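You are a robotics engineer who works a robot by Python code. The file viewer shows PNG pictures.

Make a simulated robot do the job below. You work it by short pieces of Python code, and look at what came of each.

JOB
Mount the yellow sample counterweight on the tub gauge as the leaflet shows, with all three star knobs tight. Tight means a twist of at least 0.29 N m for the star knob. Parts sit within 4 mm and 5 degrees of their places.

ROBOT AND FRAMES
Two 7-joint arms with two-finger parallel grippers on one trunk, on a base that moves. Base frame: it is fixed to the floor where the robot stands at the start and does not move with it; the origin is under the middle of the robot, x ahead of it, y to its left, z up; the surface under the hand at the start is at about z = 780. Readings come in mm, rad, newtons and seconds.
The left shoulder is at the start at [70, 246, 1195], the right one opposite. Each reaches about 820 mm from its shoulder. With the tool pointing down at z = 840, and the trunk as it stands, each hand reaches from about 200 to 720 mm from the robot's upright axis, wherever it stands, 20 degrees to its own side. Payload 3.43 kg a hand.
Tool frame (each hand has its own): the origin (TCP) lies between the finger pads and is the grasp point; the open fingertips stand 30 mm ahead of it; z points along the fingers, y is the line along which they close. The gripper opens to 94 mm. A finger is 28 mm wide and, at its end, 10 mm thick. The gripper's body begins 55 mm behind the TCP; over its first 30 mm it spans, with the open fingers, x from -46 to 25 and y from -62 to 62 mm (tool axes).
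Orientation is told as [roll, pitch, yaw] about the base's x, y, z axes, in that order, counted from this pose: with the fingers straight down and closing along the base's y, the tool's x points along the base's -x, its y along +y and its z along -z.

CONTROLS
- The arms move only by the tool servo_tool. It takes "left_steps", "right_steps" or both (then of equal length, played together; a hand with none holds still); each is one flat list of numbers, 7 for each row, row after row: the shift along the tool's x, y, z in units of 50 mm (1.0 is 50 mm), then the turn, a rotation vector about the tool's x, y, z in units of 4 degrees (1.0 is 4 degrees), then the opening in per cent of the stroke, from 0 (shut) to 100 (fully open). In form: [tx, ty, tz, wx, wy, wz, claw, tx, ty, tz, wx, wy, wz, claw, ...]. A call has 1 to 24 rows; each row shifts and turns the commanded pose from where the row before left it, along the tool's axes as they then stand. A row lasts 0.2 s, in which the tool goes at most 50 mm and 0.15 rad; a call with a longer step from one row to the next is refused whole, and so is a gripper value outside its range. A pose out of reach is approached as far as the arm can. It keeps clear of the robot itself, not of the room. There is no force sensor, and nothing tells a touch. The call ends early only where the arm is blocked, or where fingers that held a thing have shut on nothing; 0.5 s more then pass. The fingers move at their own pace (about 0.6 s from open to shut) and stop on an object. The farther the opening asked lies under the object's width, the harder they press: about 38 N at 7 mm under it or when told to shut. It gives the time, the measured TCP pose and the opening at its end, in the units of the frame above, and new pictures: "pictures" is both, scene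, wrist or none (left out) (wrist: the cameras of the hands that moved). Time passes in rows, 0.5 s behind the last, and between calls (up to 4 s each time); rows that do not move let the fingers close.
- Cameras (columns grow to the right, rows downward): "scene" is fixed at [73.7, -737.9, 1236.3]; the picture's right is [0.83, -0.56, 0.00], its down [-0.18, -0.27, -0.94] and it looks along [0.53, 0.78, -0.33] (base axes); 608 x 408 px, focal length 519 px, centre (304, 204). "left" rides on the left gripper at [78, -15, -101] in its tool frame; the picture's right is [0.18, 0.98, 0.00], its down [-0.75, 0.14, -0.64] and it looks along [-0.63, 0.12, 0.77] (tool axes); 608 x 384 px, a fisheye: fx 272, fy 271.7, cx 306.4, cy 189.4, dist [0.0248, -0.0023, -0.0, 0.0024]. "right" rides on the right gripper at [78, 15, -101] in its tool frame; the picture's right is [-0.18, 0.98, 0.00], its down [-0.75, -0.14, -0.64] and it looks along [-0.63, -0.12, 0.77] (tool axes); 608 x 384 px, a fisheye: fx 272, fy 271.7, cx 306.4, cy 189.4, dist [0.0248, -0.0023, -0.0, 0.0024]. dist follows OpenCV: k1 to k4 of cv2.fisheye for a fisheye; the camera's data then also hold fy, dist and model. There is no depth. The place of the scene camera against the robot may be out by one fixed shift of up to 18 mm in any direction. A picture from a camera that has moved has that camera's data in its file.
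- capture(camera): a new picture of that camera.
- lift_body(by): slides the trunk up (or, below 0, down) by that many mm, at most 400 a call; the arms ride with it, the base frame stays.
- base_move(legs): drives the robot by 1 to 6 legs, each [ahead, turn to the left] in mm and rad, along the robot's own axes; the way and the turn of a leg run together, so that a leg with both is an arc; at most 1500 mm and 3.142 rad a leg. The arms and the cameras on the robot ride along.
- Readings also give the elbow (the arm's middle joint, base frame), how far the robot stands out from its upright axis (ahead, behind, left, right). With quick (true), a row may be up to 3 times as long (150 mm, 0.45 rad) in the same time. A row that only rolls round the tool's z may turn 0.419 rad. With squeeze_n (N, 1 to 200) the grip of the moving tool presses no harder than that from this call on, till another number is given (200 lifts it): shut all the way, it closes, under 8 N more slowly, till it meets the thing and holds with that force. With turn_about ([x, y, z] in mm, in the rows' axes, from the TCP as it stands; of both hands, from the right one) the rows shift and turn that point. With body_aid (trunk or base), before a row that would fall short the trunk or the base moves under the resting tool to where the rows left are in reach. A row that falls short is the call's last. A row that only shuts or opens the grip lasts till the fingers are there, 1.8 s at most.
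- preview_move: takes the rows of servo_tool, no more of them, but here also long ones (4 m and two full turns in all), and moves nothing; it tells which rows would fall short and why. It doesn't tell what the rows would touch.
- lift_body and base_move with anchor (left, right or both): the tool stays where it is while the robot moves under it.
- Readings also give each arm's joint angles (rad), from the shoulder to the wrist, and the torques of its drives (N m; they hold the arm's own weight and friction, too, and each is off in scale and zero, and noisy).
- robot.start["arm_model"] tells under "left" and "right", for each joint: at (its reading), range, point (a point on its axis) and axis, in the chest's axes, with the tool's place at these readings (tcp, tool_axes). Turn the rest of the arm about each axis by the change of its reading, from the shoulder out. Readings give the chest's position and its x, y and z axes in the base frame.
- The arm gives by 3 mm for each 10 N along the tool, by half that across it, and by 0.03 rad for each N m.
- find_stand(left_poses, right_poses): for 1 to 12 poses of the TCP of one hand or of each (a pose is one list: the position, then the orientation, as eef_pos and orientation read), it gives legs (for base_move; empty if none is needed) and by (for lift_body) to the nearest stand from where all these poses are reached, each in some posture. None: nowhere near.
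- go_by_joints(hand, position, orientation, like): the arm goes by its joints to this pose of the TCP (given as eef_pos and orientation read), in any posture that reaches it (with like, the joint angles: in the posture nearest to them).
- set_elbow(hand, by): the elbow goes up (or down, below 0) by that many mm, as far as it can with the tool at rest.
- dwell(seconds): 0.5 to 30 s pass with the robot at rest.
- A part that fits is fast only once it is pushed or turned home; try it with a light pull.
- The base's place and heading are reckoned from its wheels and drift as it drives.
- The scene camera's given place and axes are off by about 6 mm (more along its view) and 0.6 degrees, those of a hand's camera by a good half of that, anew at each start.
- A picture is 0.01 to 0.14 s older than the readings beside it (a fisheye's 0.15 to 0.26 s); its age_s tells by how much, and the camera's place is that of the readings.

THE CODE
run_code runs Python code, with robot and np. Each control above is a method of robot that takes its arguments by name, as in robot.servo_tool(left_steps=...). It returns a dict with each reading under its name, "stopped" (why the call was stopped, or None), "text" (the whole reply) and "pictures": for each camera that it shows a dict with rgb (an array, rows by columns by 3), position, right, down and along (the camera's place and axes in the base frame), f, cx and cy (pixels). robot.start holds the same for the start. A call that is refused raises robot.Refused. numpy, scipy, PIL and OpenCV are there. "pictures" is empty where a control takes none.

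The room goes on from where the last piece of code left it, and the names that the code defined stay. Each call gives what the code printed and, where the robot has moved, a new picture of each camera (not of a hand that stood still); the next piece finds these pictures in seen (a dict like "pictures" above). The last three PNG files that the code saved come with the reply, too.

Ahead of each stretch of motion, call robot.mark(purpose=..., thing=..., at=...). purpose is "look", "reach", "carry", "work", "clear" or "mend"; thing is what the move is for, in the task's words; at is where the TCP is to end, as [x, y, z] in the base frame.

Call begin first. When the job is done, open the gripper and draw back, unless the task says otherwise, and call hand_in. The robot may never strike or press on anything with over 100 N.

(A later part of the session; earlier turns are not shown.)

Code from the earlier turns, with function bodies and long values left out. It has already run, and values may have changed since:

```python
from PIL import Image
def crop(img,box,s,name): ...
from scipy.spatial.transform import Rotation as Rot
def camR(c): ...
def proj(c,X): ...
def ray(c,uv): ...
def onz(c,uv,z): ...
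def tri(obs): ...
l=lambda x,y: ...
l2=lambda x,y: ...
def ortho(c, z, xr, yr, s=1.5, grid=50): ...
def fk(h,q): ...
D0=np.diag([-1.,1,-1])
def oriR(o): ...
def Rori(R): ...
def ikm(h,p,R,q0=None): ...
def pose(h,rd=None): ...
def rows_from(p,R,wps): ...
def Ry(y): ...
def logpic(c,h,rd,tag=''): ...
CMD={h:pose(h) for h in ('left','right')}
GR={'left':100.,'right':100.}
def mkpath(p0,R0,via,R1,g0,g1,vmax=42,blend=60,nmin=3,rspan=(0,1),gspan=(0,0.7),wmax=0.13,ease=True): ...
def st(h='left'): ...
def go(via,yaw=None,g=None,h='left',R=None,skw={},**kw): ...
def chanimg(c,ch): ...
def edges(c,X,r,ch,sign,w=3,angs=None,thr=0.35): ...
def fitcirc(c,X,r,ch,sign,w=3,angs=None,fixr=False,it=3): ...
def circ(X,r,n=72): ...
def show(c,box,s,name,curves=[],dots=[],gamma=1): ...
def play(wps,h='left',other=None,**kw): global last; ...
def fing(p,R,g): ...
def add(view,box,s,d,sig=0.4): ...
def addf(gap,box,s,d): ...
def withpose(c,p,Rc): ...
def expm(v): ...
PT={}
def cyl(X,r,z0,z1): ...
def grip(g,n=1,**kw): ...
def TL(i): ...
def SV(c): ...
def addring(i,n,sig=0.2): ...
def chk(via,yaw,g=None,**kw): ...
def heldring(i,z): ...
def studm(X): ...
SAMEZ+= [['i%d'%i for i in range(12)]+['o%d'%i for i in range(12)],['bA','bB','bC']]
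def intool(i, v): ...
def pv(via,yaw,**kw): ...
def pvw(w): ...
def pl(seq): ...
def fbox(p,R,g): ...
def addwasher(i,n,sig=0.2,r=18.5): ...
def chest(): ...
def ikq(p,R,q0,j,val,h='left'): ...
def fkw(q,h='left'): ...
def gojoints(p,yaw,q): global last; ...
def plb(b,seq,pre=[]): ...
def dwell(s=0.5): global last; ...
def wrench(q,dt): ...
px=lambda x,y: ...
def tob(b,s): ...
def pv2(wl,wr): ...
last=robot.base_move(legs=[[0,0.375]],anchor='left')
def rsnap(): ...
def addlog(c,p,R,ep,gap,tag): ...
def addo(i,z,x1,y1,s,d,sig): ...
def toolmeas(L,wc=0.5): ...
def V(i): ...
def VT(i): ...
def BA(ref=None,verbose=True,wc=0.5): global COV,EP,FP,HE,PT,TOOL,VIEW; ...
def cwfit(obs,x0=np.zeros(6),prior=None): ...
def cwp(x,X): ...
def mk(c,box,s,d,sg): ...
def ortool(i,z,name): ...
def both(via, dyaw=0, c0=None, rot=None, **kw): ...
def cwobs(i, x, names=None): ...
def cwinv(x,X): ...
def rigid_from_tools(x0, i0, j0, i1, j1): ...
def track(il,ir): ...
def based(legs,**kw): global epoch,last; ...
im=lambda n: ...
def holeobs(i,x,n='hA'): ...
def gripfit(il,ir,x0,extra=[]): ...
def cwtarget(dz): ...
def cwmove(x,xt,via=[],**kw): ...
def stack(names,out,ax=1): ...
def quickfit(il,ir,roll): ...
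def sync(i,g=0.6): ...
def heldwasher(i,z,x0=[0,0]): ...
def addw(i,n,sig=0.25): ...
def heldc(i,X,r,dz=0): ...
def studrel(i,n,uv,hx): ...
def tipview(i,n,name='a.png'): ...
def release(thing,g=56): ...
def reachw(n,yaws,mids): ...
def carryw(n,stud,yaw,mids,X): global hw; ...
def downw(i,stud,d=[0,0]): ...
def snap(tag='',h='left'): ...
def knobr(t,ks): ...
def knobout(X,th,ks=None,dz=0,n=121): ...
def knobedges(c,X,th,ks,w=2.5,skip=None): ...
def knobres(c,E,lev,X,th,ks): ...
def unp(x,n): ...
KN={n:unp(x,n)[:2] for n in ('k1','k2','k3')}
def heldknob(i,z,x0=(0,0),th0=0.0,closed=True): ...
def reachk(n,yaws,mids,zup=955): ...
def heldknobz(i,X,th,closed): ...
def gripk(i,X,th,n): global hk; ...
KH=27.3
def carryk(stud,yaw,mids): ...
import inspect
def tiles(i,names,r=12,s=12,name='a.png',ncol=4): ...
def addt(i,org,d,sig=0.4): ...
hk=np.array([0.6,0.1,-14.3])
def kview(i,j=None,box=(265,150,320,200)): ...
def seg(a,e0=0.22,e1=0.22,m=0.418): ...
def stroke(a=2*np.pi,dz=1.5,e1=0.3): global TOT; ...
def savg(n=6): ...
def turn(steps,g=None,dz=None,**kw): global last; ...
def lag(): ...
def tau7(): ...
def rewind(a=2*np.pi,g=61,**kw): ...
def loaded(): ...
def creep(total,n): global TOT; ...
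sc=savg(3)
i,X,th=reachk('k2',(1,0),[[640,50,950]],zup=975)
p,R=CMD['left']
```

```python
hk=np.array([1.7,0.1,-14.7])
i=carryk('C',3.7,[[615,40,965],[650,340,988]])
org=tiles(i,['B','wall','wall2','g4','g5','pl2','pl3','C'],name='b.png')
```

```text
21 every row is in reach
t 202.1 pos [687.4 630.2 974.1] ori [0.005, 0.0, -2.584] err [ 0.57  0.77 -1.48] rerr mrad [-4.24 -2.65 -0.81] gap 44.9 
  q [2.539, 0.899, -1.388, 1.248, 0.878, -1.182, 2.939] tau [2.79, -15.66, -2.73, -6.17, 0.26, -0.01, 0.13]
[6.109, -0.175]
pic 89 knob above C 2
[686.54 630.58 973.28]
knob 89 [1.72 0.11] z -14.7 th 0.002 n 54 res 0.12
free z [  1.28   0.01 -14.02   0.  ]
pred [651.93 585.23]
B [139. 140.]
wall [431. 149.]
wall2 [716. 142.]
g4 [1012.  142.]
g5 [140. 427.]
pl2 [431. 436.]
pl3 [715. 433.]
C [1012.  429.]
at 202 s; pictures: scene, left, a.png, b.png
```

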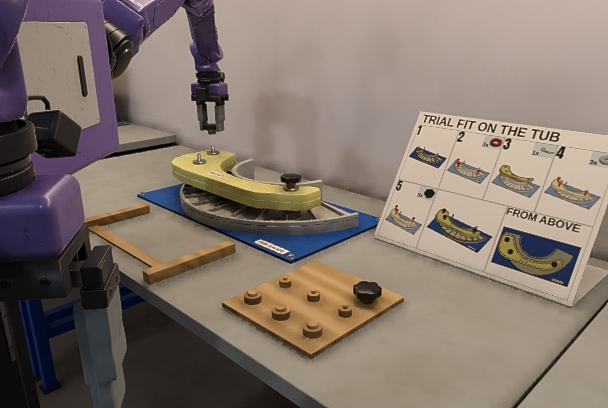

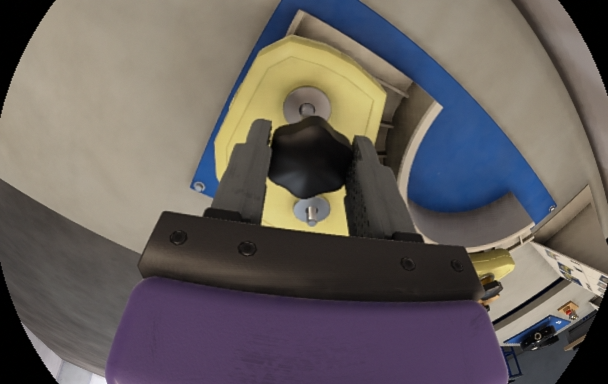

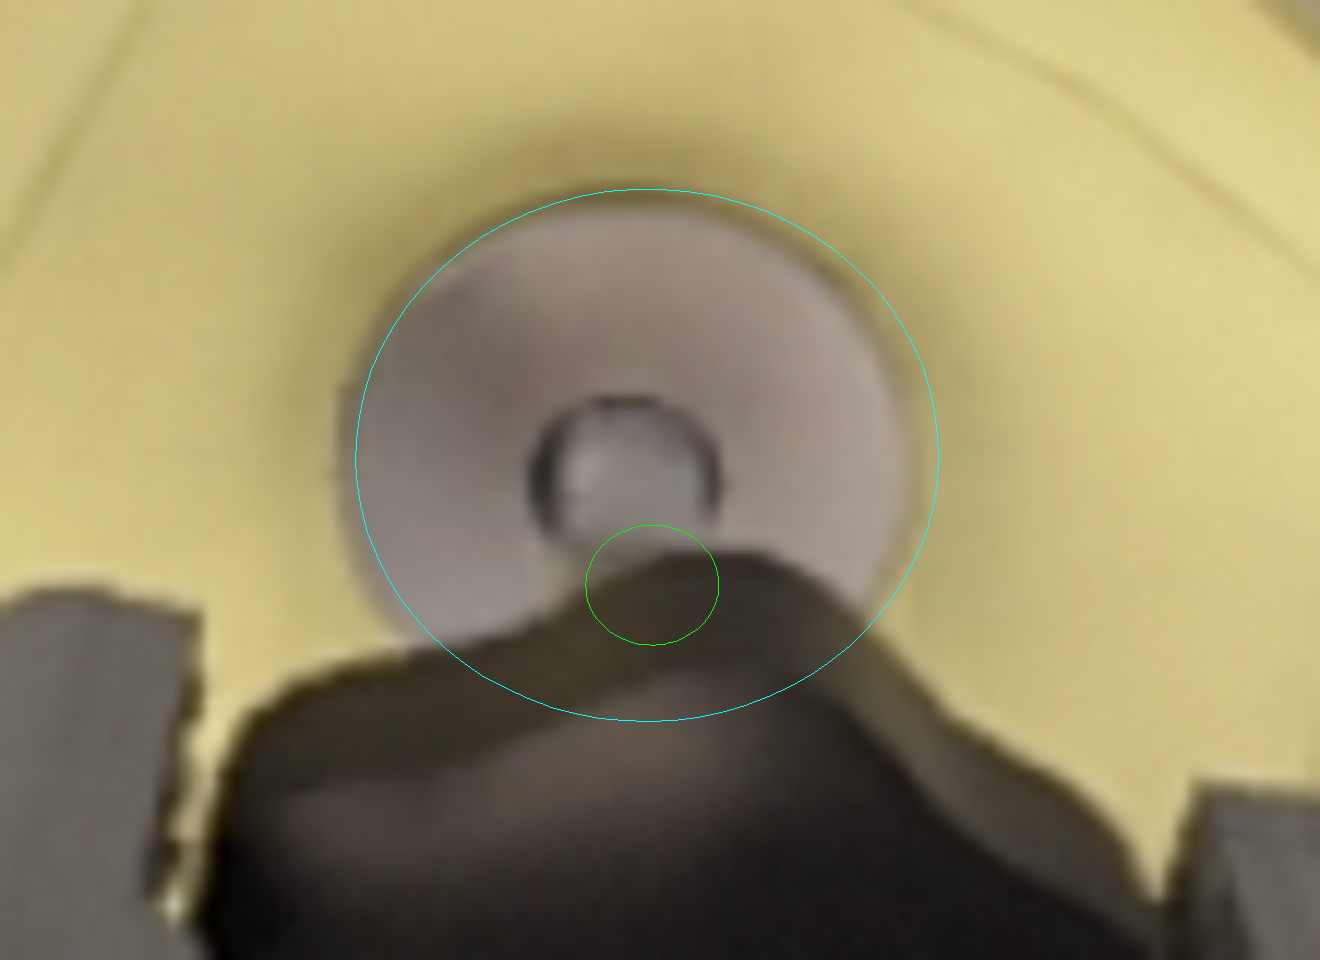

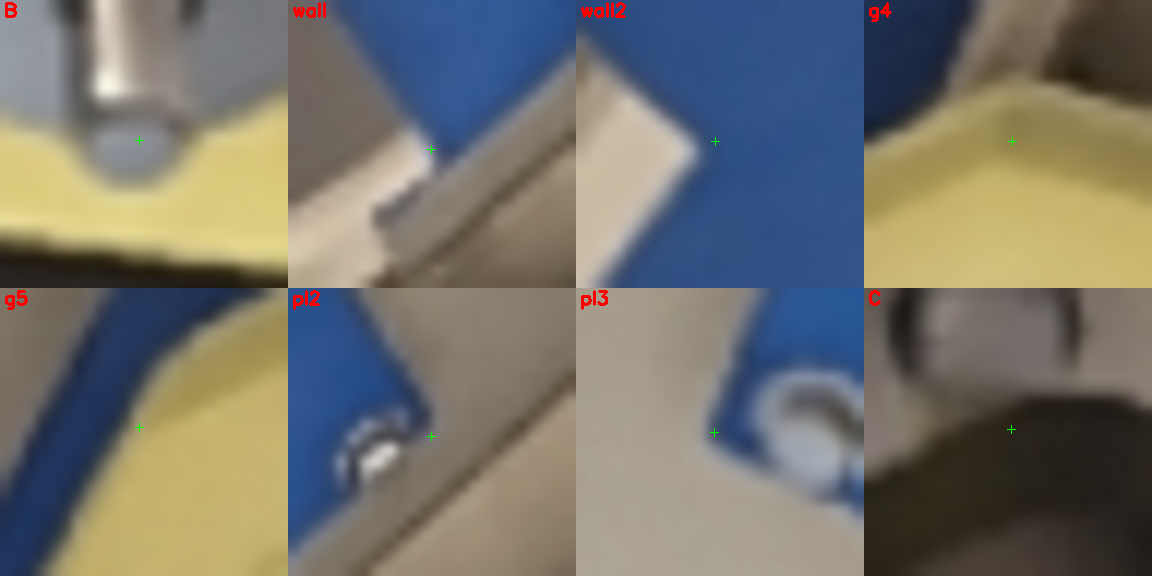

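```python
addt(89,org,dict(B=(131,153),wall2=(703,150,.5),pl3=(704,440,.6)))
add(89,(255,70),12,dict(C=(634,592,.45)))
BA(verbose=['B','C'])
hk=np.array([1.55,0.1,-14.4])
p,R=TL(89);print(p,1000*Rot.from_matrix(R@CMD['left'][1].T).as_rotvec(),CMD['left'][0])
d=PT['C']-intool(89,hk-[0,0,KH]);print('stud-hub',d);d2=studrel(89,'C',np.array([255,70])+np.array([634,592])/12,hk-[0,0,KH])
d=(d+d2)/2;assert np.hypot(*d[:2])<4
p,R=CMD['left'];dz0=-d[2]-2;d[2]=0
play([(p+d*f+[0,0,-dz],R,0) for f,dz in ((.5,10),(1,21),(1,dz0-3.5),(1,dz0-.5),(1,dz0))]);st()
i=snap('knob at tip C');print(TL(i)[0],'stud-hub',PT['C']-intool(i,hk-[0,0,KH]))
org=tiles(i,['B','wall2','pl3','g4'])
show(V(i),(255,60,365,140),12,'b.png',curves=[circ(PT['C'],4),circ(np.r_[PT['C'][:2],878.5],18.5),circ(np.r_[PT['C'][:2],878.5],5)],gamma=.8)
```

```text
chi2 421.6 n 542 HE [  78.82  -17.02 -104.84] [-1.35  8.53 -0.89 -0.26  0.78  0.18] R [ 79.1   15.49 -99.02] [-4.39  2.89  0.55] EP {0: array([-0.09,  0.39, -2.18]), 1: array([-1.  ,  1.86, -8.76]), 2: array([1.49, 0.79, 2.71]), 3: array([ 1.47, -0.38, 11.19]), 4: array([-1.1 ,  0.62,  7.15])}
0 [ 0.35 -0.16  0.72 -0.1  -1.09 -0.26] rms 0.45 [('i9', [-0.3, 2.0])]
74 [ 0.7  -0.1   0.06  0.26 -0.55  0.17] rms 0.26 []
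75 [-0.06 -0.18  0.71 -0.4   0.29 -0.27] rms 0.24 []
89 [ 0.53 -0.21 -0.29 -0.   -0.54  0.05] rms 0.21 []
B [608.7  552.7  897.86] [0.28 0.25 0.42]
C [685.21 628.59 897.66] [0.32 0.26 0.43]
[687.16 630.38 973.  ] [-4.   -2.64  0.51] [686.83 629.43 975.58]
stud-hub [ -0.8   -0.71 -33.64]
stud - part [ -0.84  -0.47 -33.64] in tool [  0.96  -0.21 -33.64]
t 203.4 pos [687.  629.6 943. ] ori [0.005, -0.002, -2.584] err [ 0.99  0.77 -0.94] rerr mrad [-5.3  -0.95 -0.81] gap 44.9 
  q [2.499, 0.951, -1.332, 1.243, 0.862, -1.115, 2.915] tau [3.7, -15.97, -2.44, -5.91, 0.21, 0.14, 0.07]
pic 90 knob at tip C 2
[685.83 629.2  943.01] stud-hub [ 0.58  0.52 -3.66]
B [140. 149.]
wall2 [435. 142.]
pl3 [722. 146.]
g4 [1005.  149.]
at 203 s; pictures: scene, left, a.png, b.png
```

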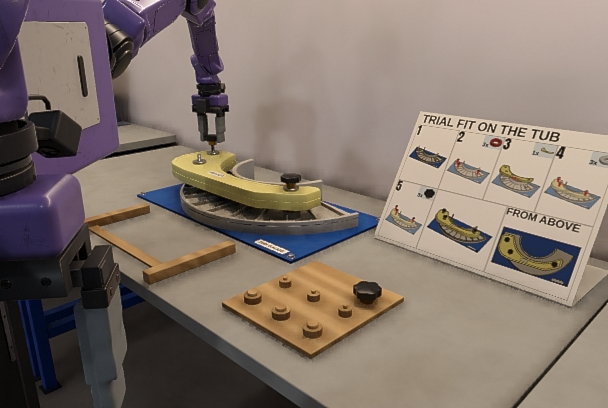

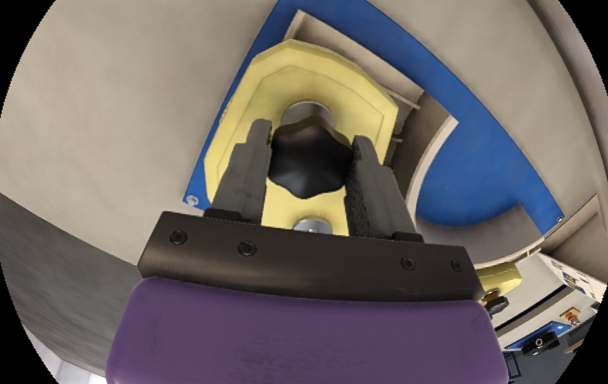

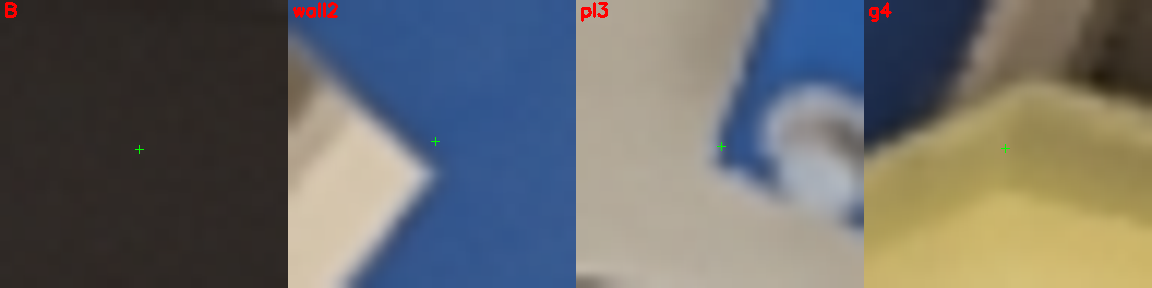

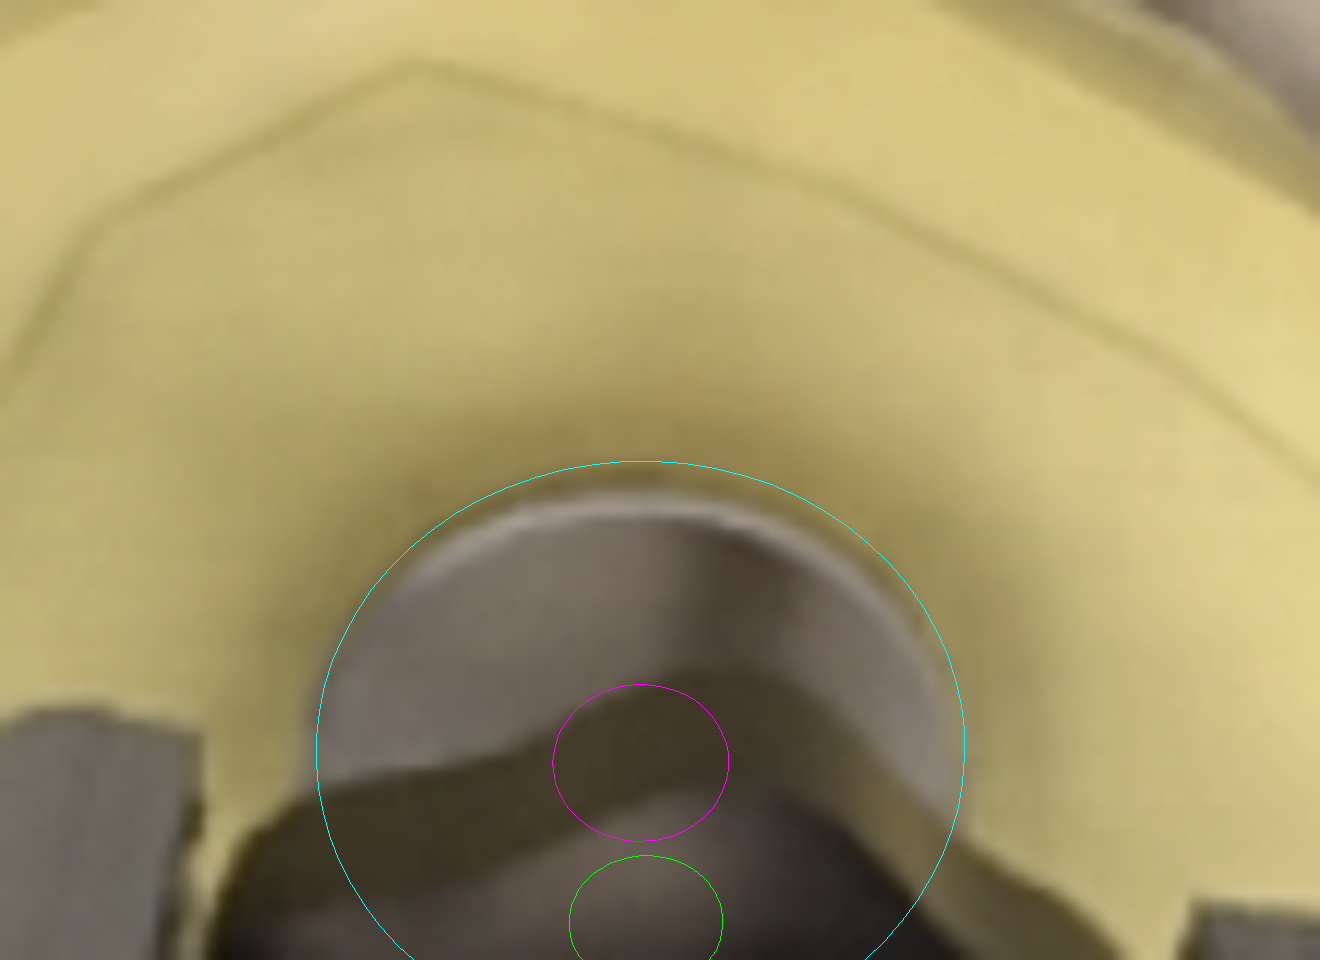

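```python
def relfit(i0,i1,z=873.2,rad=(22,55),stud='C'):
    # photometric/edge-free: track planar features from i0 into i1 and add them as landmarks
    pass
PT['gr1']=onz(V(90),np.array([255,60])+np.array([412,63])/12,873.2)[0]
PT['gr2']=onz(V(90),np.array([255,60])+np.array([98,222])/12,873.2)[0]
PT['rim2']=onz(V(90),(298,9),818)[0]
PT['gr3']=onz(V(90),(385,122),873.2)[0]
N=['gr1','gr2','gr3','rim2','wall2','pl3']
o89=tiles(89,N,name='a.png',ncol=3);o90=tiles(90,N,name='b.png',ncol=3)
```

```text
gr1 [149. 149.]
gr2 [428. 142.]
gr3 [725. 149.]
rim2 [142. 433.]
wall2 [429. 437.]
pl3 [719. 427.]
gr1 [148. 147.]
gr2 [434. 150.]
gr3 [720. 144.]
rim2 [144. 432.]
wall2 [435. 430.]
pl3 [722. 434.]
at 203 s; pictures: a.png, b.png
```

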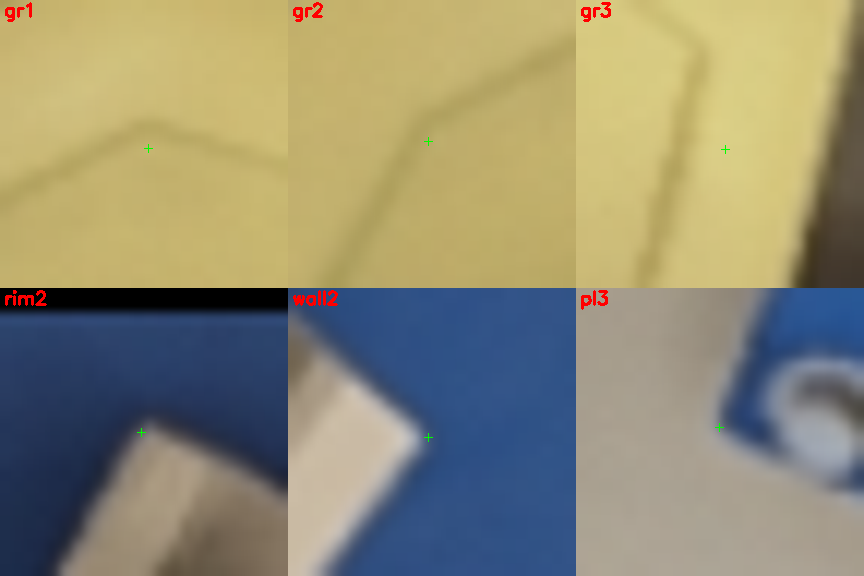

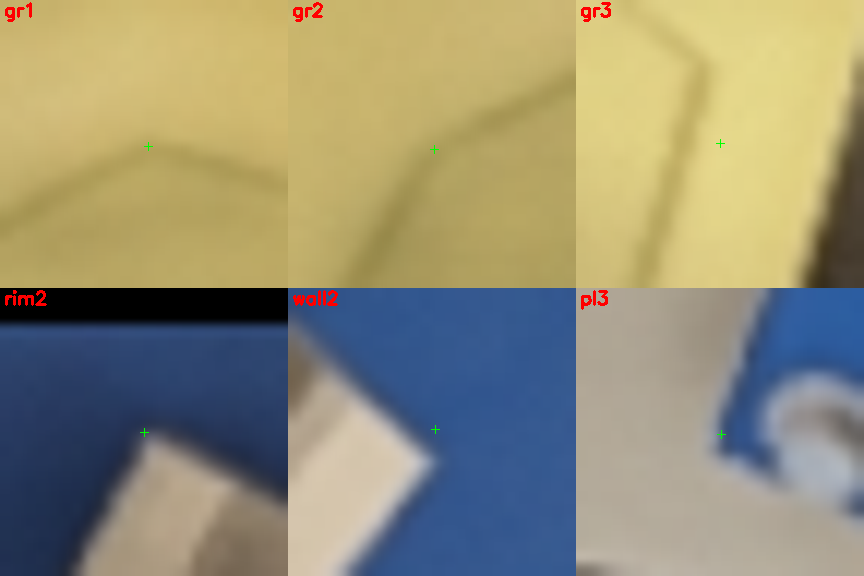

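```python
addt(89,o89,dict(gr1=(147,122),gr2=(425,119),gr3=(703,50),rim2=(147,420),wall2=(430,438),pl3=(714,429)),.3)
addt(90,o90,dict(gr1=(149,147),gr2=(435,151),gr3=(705,65),rim2=(152,433),wall2=(439,462),pl3=(711,452)),.3)
SAMEZ.append(['gr1','gr2','gr3','gC'])
BA(verbose=['C','gr1'])
p,R=TL(90);print(p,1000*Rot.from_matrix(R@CMD['left'][1].T).as_rotvec(),CMD['left'][0])
d=PT['C']-intool(90,hk-[0,0,KH]);print('stud-hub',d)
show(V(90),(255,60,365,140),12,'b.png',curves=[circ(PT['C'],4),circ(np.r_[PT['C'][:2],878.5],18.5),circ(np.r_[PT['C'][:2],878.5],5)],gamma=.8)
show(V(89),(255,70,365,150),12,'a.png',curves=[circ(PT['C'],4),circ(np.r_[PT['C'][:2],878.5],18.5),circ(np.r_[PT['C'][:2],878.5],5)],gamma=.8)
```

```text
chi2 439.0 n 554 HE [  78.82  -17.08 -104.9 ] [-1.51  8.7  -1.13 -0.26  0.79  0.16] R [ 79.17  15.47 -99.08] [-4.51  2.81  0.25] EP {0: array([-0.05,  0.38, -2.28]), 1: array([-1.  ,  1.81, -8.76]), 2: array([1.14, 0.98, 2.15]), 3: array([ 1.42, -0.33, 10.95]), 4: array([-1.21,  0.68,  6.92])}
0 [ 0.35 -0.15  0.8  -0.06 -1.   -0.25] rms 0.45 [('i9', [-0.3, 1.9])]
75 [-0.14 -0.14  0.76 -0.26  0.37 -0.31] rms 0.24 []
89 [ 0.24 -0.5  -0.34 -0.27 -0.41 -0.28] rms 0.15 []
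90 [ 0.56  0.62 -1.27  0.31 -0.44  0.97] rms 0.13 []
C [685.08 628.46 897.85] [0.29 0.25 0.42]
gr1 [707.28 665.35 874.07] [0.34 0.32 0.64]
[686.4  629.83 941.75] [-5.15 -2.1   0.46] [686.01 628.83 943.94]
stud-hub [-0.15 -0.24 -2.2 ]
at 203 s; pictures: b.png, a.png
```

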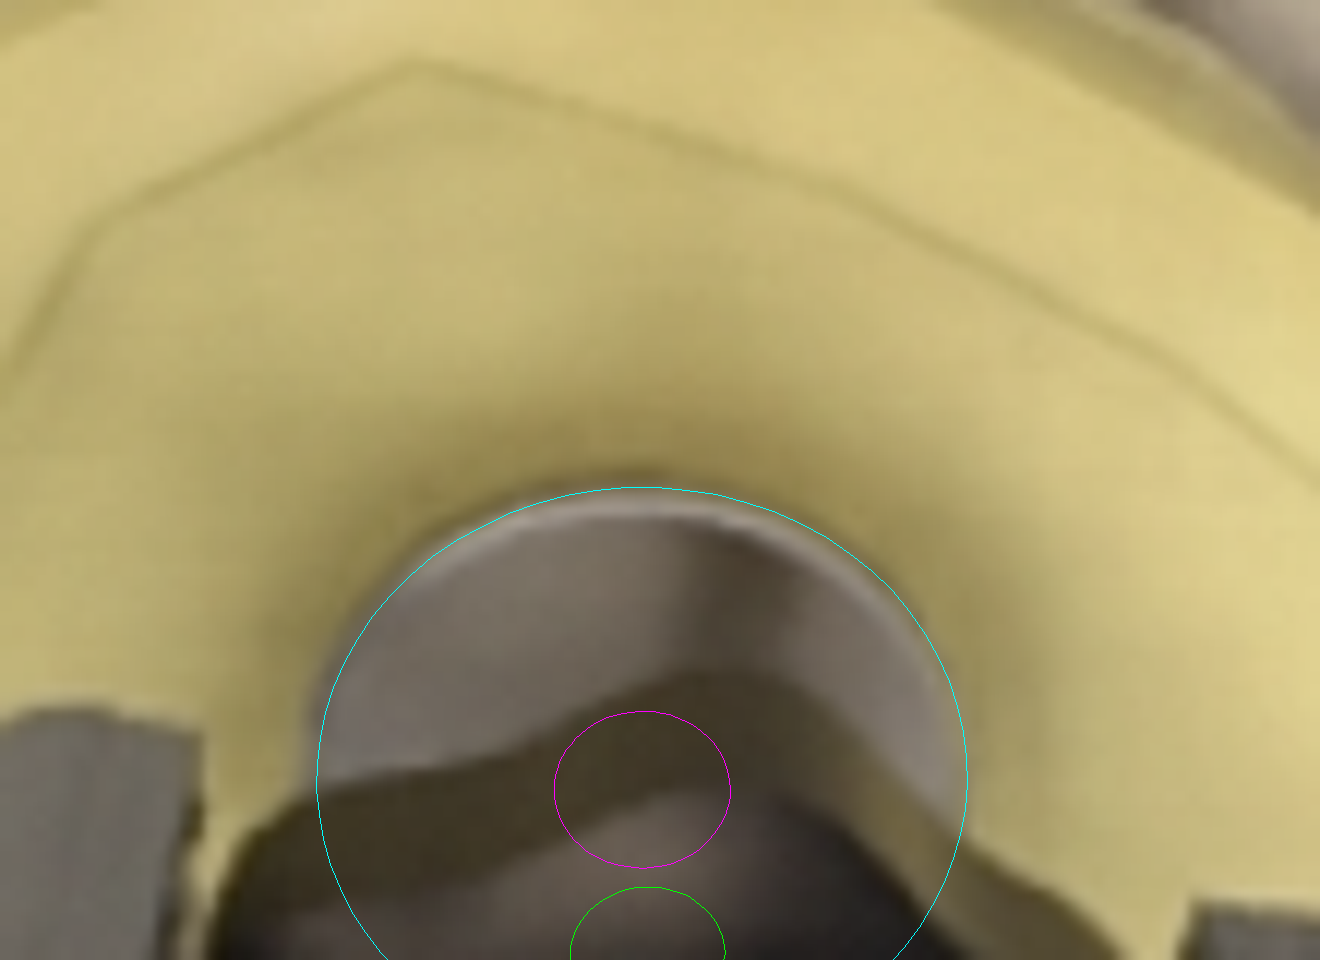

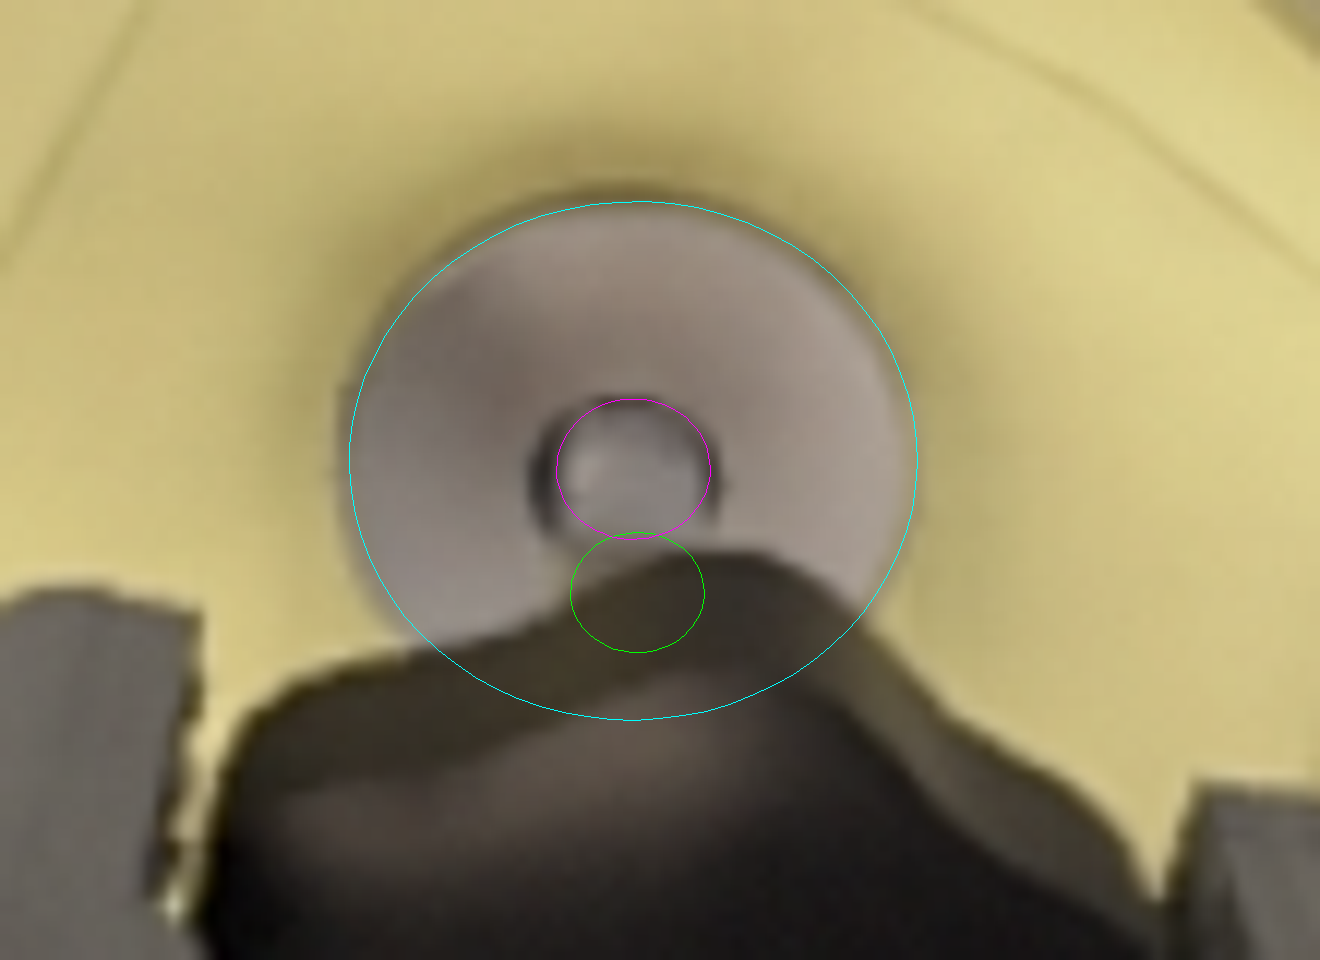

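```python
p,R=CMD['left'];d=np.array([-0.3,-0.3,0])
play([(p+d+[0,0,-dz],R,0) for dz in (3,7.5,12.5,16)]);st();print(last["left joints allow a turn about the tool's z of"])
i=snap('knob on thread C');print(TL(i)[0],CMD['left'][0],'stud-hub',PT['C']-intool(i,hk-[0,0,KH]));kview(i,box=(185,115,240,165))
def pvturn(steps):
    rows=[]
    for a in steps: rows+=[0.,0.,0.,0.,0.,float(np.degrees(a)/4),0.]
    return robot.preview_move(left_steps=rows)['text'][:200]
print(pvturn([0.4]*15+[0.1]*9))
```

```text
t 204.6 pos [685.3 628.7 927.1] ori [0.003, -0.002, -2.584] err [-0.41  0.17 -0.84] rerr mrad [-3.6   0.11 -0.81] gap 44.9 
  q [2.475, 0.983, -1.3, 1.225, 0.852, -1.087, 2.909] tau [3.14, -12.91, -2.3, -4.92, 0.13, -0.26, 0.16]
[6.109, -0.175]
pic 91 knob on thread C 2
[684.68 629.02 926.69] [685.71 628.53 927.94] stud-hub [ 1.63  0.5  12.86]
left hand would fall short: row 18, 19, 20, 21, 22, 23, 24 (row 18: joint 1, 7 at its end (1 is at the shoulder); short by 2.0 mm and 0.105 rad; another posture of the arm reaches the last pose; with
at 205 s; pictures: scene, left, a.png
```

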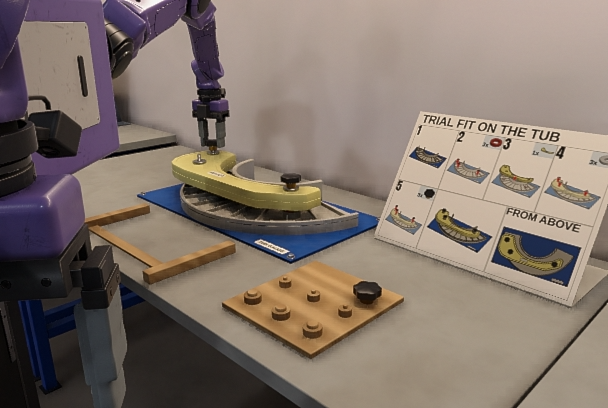

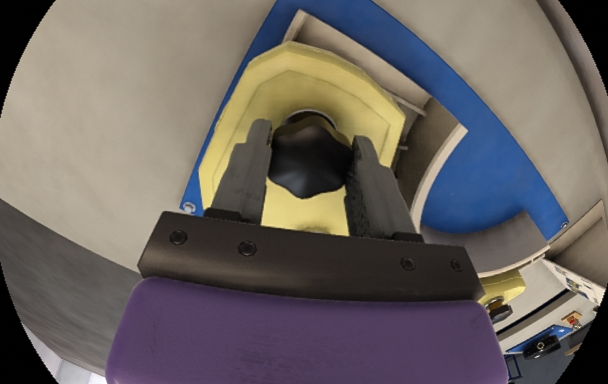

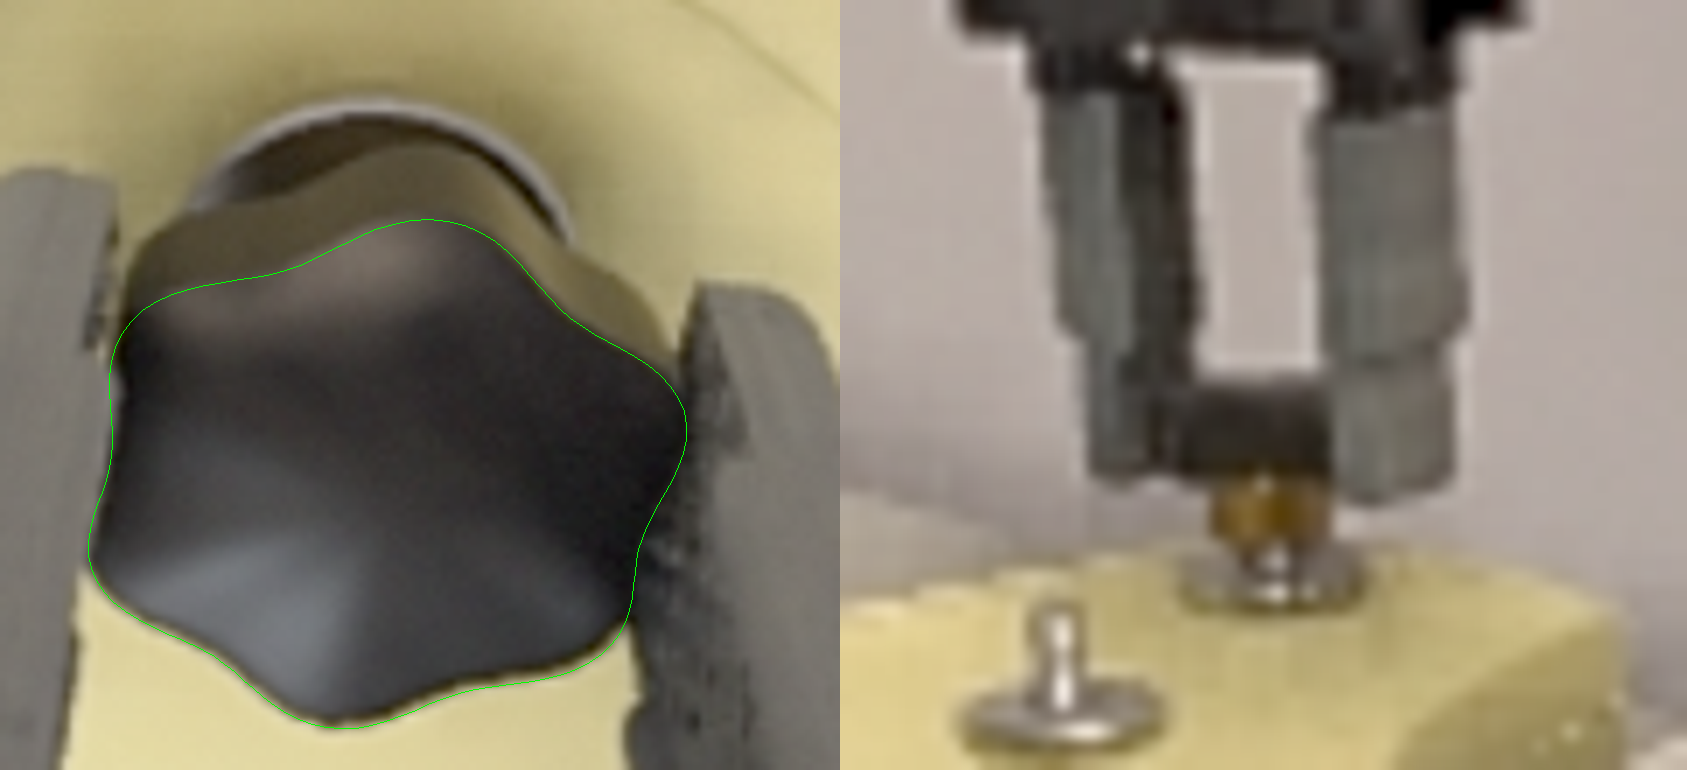

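```python
robot.mark(purpose='work',thing='star knob',at=[685,628.5,920.5])
ab=np.array([-1.4,0.1,0]);s=seg(5.95,0.14,0.3);p0,R0=CMD['left']
try:
    turn(s,dz=[2.2]+[0]*(len(s)-1),turn_about=[float(x) for x in ab])
    p,R=CMD['left'];CMD['left']=(p+R0@ab-R@ab,R);TOT=5.95
    st();i=snap('turn C1');print(TOT,TL(i)[0],CMD['left'][0]);kview(i,box=(185,115,240,165))
except robot.Refused as e: print('refused',e)
```

```text
t 208.4 turn 5.95 err [ 0.99  0.07 -1.04] lag 7.0 tau7 0.05 gap 44.9 q7 -2.861 [0.175, -6.109]
t 208.4 pos [686.7 628.6 924.7] ori [0.002, 0.0, -2.243] err [ 1.32 -0.26 -1.04] rerr mrad [-1.25 -1.56  7.  ] gap 44.9 
  q [2.812, 1.031, -1.342, 1.227, 0.443, -1.009, -2.861] tau [2.67, -15.5, -0.39, -3.91, 0.09, -0.58, 0.05]
pic 92 turn C1 2
5.95 [686.03 629.13 924.99] [685.38 628.86 925.74]
at 208 s; pictures: scene, left, a.png
```

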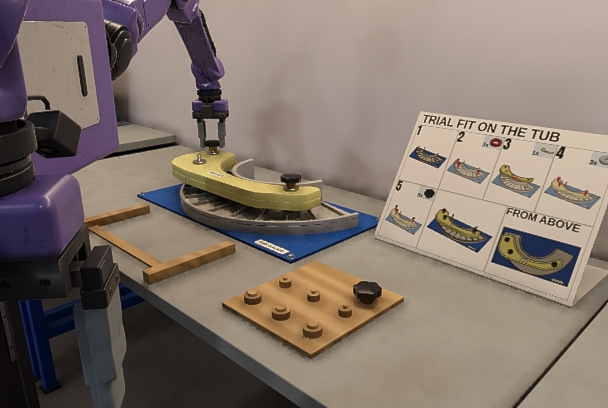

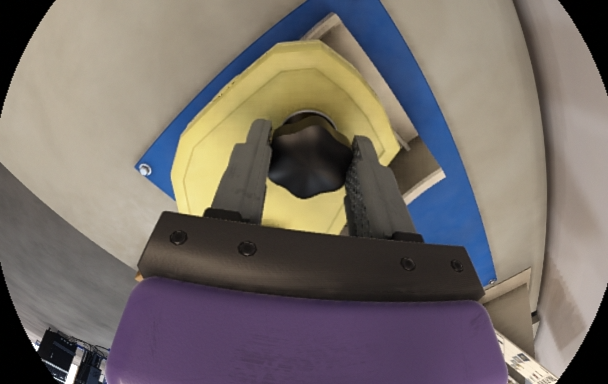

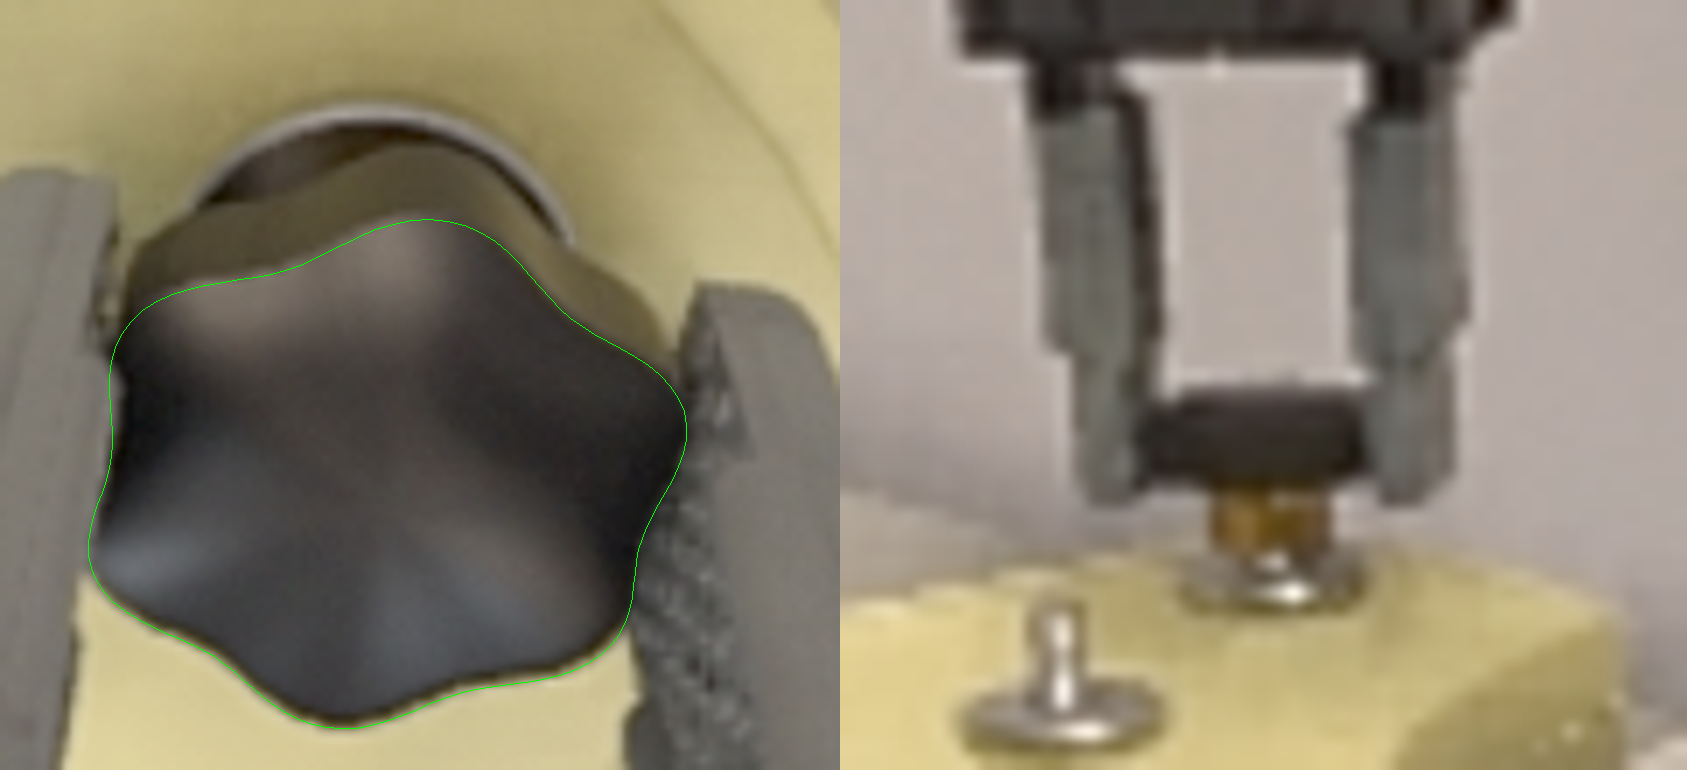

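```python
def turn(steps,g=None,dz=None,sh=None,**kw):
    global last
    g=GR['left'] if g is None else g
    gs=[g]*len(steps) if np.isscalar(g) else g
    dz=[0]*len(steps) if dz is None else dz
    rows=[];p,R=CMD['left']
    for k,(a,gg,z) in enumerate(zip(steps,gs,dz)):
        t=np.array([0.,0.,z])
        if sh is not None and k==sh[0]: t=t+R.T@np.array(sh[1],float)
        rows+=[float(x) for x in t/50]+[0.,0.,float(np.degrees(a)/4),float(gg)];p=p+R@t;R=R@expm([0,0,a])
    last=robot.servo_tool(left_steps=rows,**kw)
    CMD['left']=(p,R);GR['left']=gs[-1]
    extra=[k for k in last if k not in robot.start and 'allow a turn' not in k]
    if last['stopped'] or extra: print('!!',last['stopped'],{k:last[k] for k in extra})
    print('t',last['time_s'],'turn %.2f'%sum(steps),'err',pose('left')[0]-CMD['left'][0],'lag %.1f'%lag(),'tau7',tau7(),'gap',last['left_finger_gap'],'q7',last['left_joint angles'][6],last.get("left joints allow a turn about the tool's z of"))
    if last['stopped']: raise RuntimeError('stopped')
def rewind(a=2*np.pi,g=61,d=None,**kw):
    s=seg(-a,0.22 if d is None else 0.14);turn([0]+s+[0],g=[g]*(len(s)+1)+[0],sh=None if d is None else (1,d),**kw)
SC=[savg()]
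rewind(5.85,d=[-0.6,-0.9,0]);stroke(5.85,1.2);st();SC.append(savg())
i=snap('turn C2');print(TOT,TL(i)[0],CMD['left'][0]);kview(i,box=(185,115,240,165))
def sstack(SC,box,s=18,name='c.png'):
    T=[]
    for c in SC: show(c,box,s,name,gamma=.7);T.append(np.array(Image.open(name)))
    Image.fromarray(np.hstack(T)).save(name)
sstack(SC,(200,133,226,159))
```

```text
t 213.3 turn -5.85 err [-1.18  0.44 -3.14] lag 3.2 tau7 0.13 gap 44.4 q7 2.679 [5.934, -0.349]
t 217.3 turn 5.85 err [ 0.02  0.24 -2.94] lag 4.0 tau7 0.11 gap 44.4 q7 -2.892 [0.175, -6.109]
t 217.3 pos [684.8 628.2 921.6] ori [0.005, -0.002, -2.246] err [ 0.02  0.24 -2.94] rerr mrad [-4.69 -2.64  4.  ] gap 44.4 
  q [2.775, 1.028, -1.335, 1.236, 0.485, -1.004, -2.892] tau [2.64, -20.04, -0.25, -7.48, 0.26, 0.31, 0.11]
pic 93 turn C2 2
11.8 [684.56 628.36 922.11] [684.78 627.96 924.54]
at 217 s; pictures: scene, left, a.png, c.png
```

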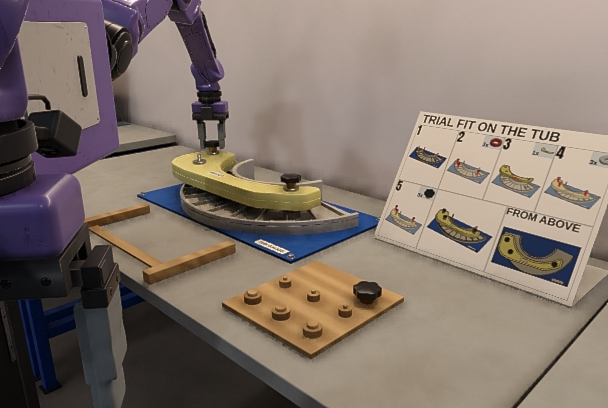

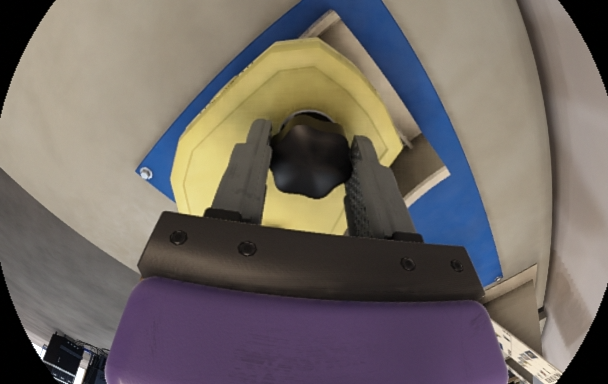

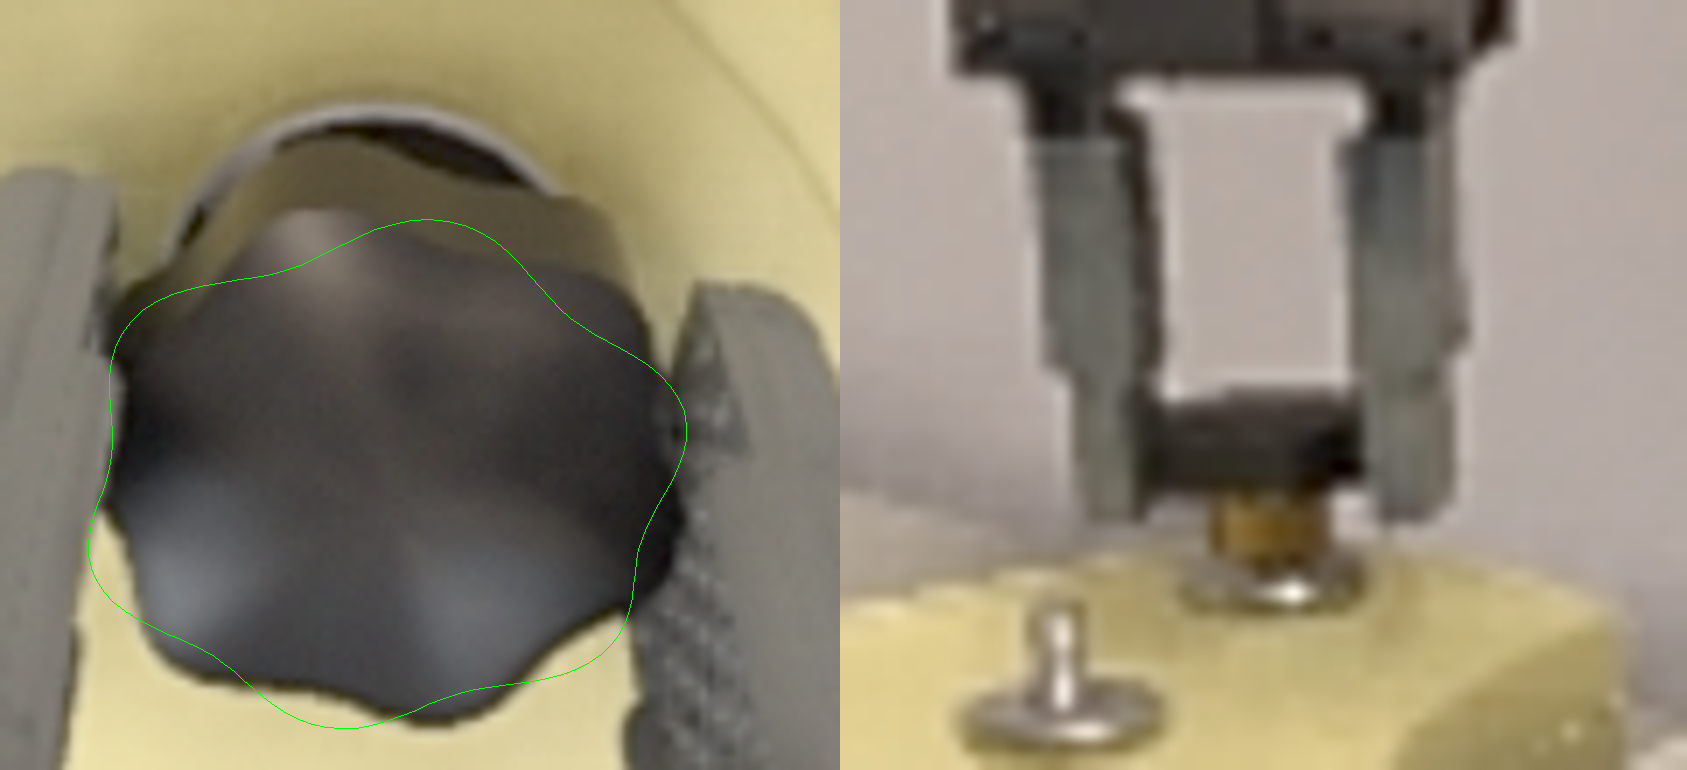

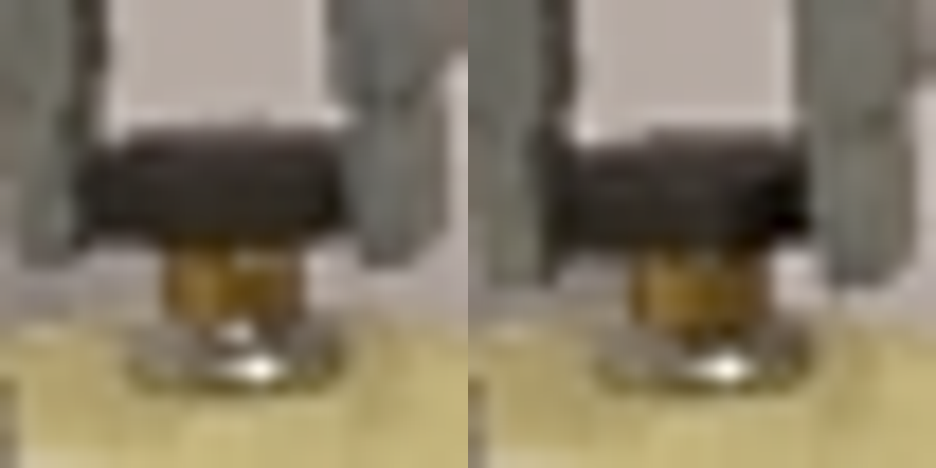

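```python
rewind(5.67);stroke(5.67,1.1);SC.append(savg())
if not loaded():
    rewind(5.236,squeeze_n=20);stroke(5.236,1.1);SC.append(savg())
st();i=snap('turn C4');print(TOT,TL(i)[0],CMD['left'][0]);kview(i,box=(185,115,240,165))
sstack(SC,(200,133,226,159),15)
```

```text
t 222.3 turn -5.67 err [-0.78 -0.26 -1.34] lag 5.2 tau7 0.17 gap 44.6 q7 2.505 [5.76, -0.524]
t 226.1 turn 5.67 err [ 0.72  0.84 -2.14] lag 6.0 tau7 0.11 gap 44.6 q7 -2.885 [0.175, -6.109]
t 230.6 turn -5.24 err [ 1.62  0.54 -1.64] lag 3.0 tau7 0.06 gap 45.4 q7 2.075 [5.411, -0.873]
t 234.0 turn 5.24 err [ 0.42  0.64 -1.24] lag -3.0 tau7 -0.03 gap 45.4 q7 -2.899 [0.175, -6.109]
t 234.0 pos [685.2 628.6 921.1] ori [0.0, 0.001, -2.253] err [ 0.42  0.64 -1.24] rerr mrad [ 0.78 -0.63 -3.  ] gap 45.4 
  q [2.761, 1.03, -1.33, 1.23, 0.494, -1.004, -2.899] tau [3.56, -17.08, 0.21, -5.59, 0.37, -0.41, -0.03]
pic 94 turn C4 2
22.706 [684.52 628.84 921.37] [684.78 627.96 922.34]
at 234 s; pictures: scene, a.png, c.png
```

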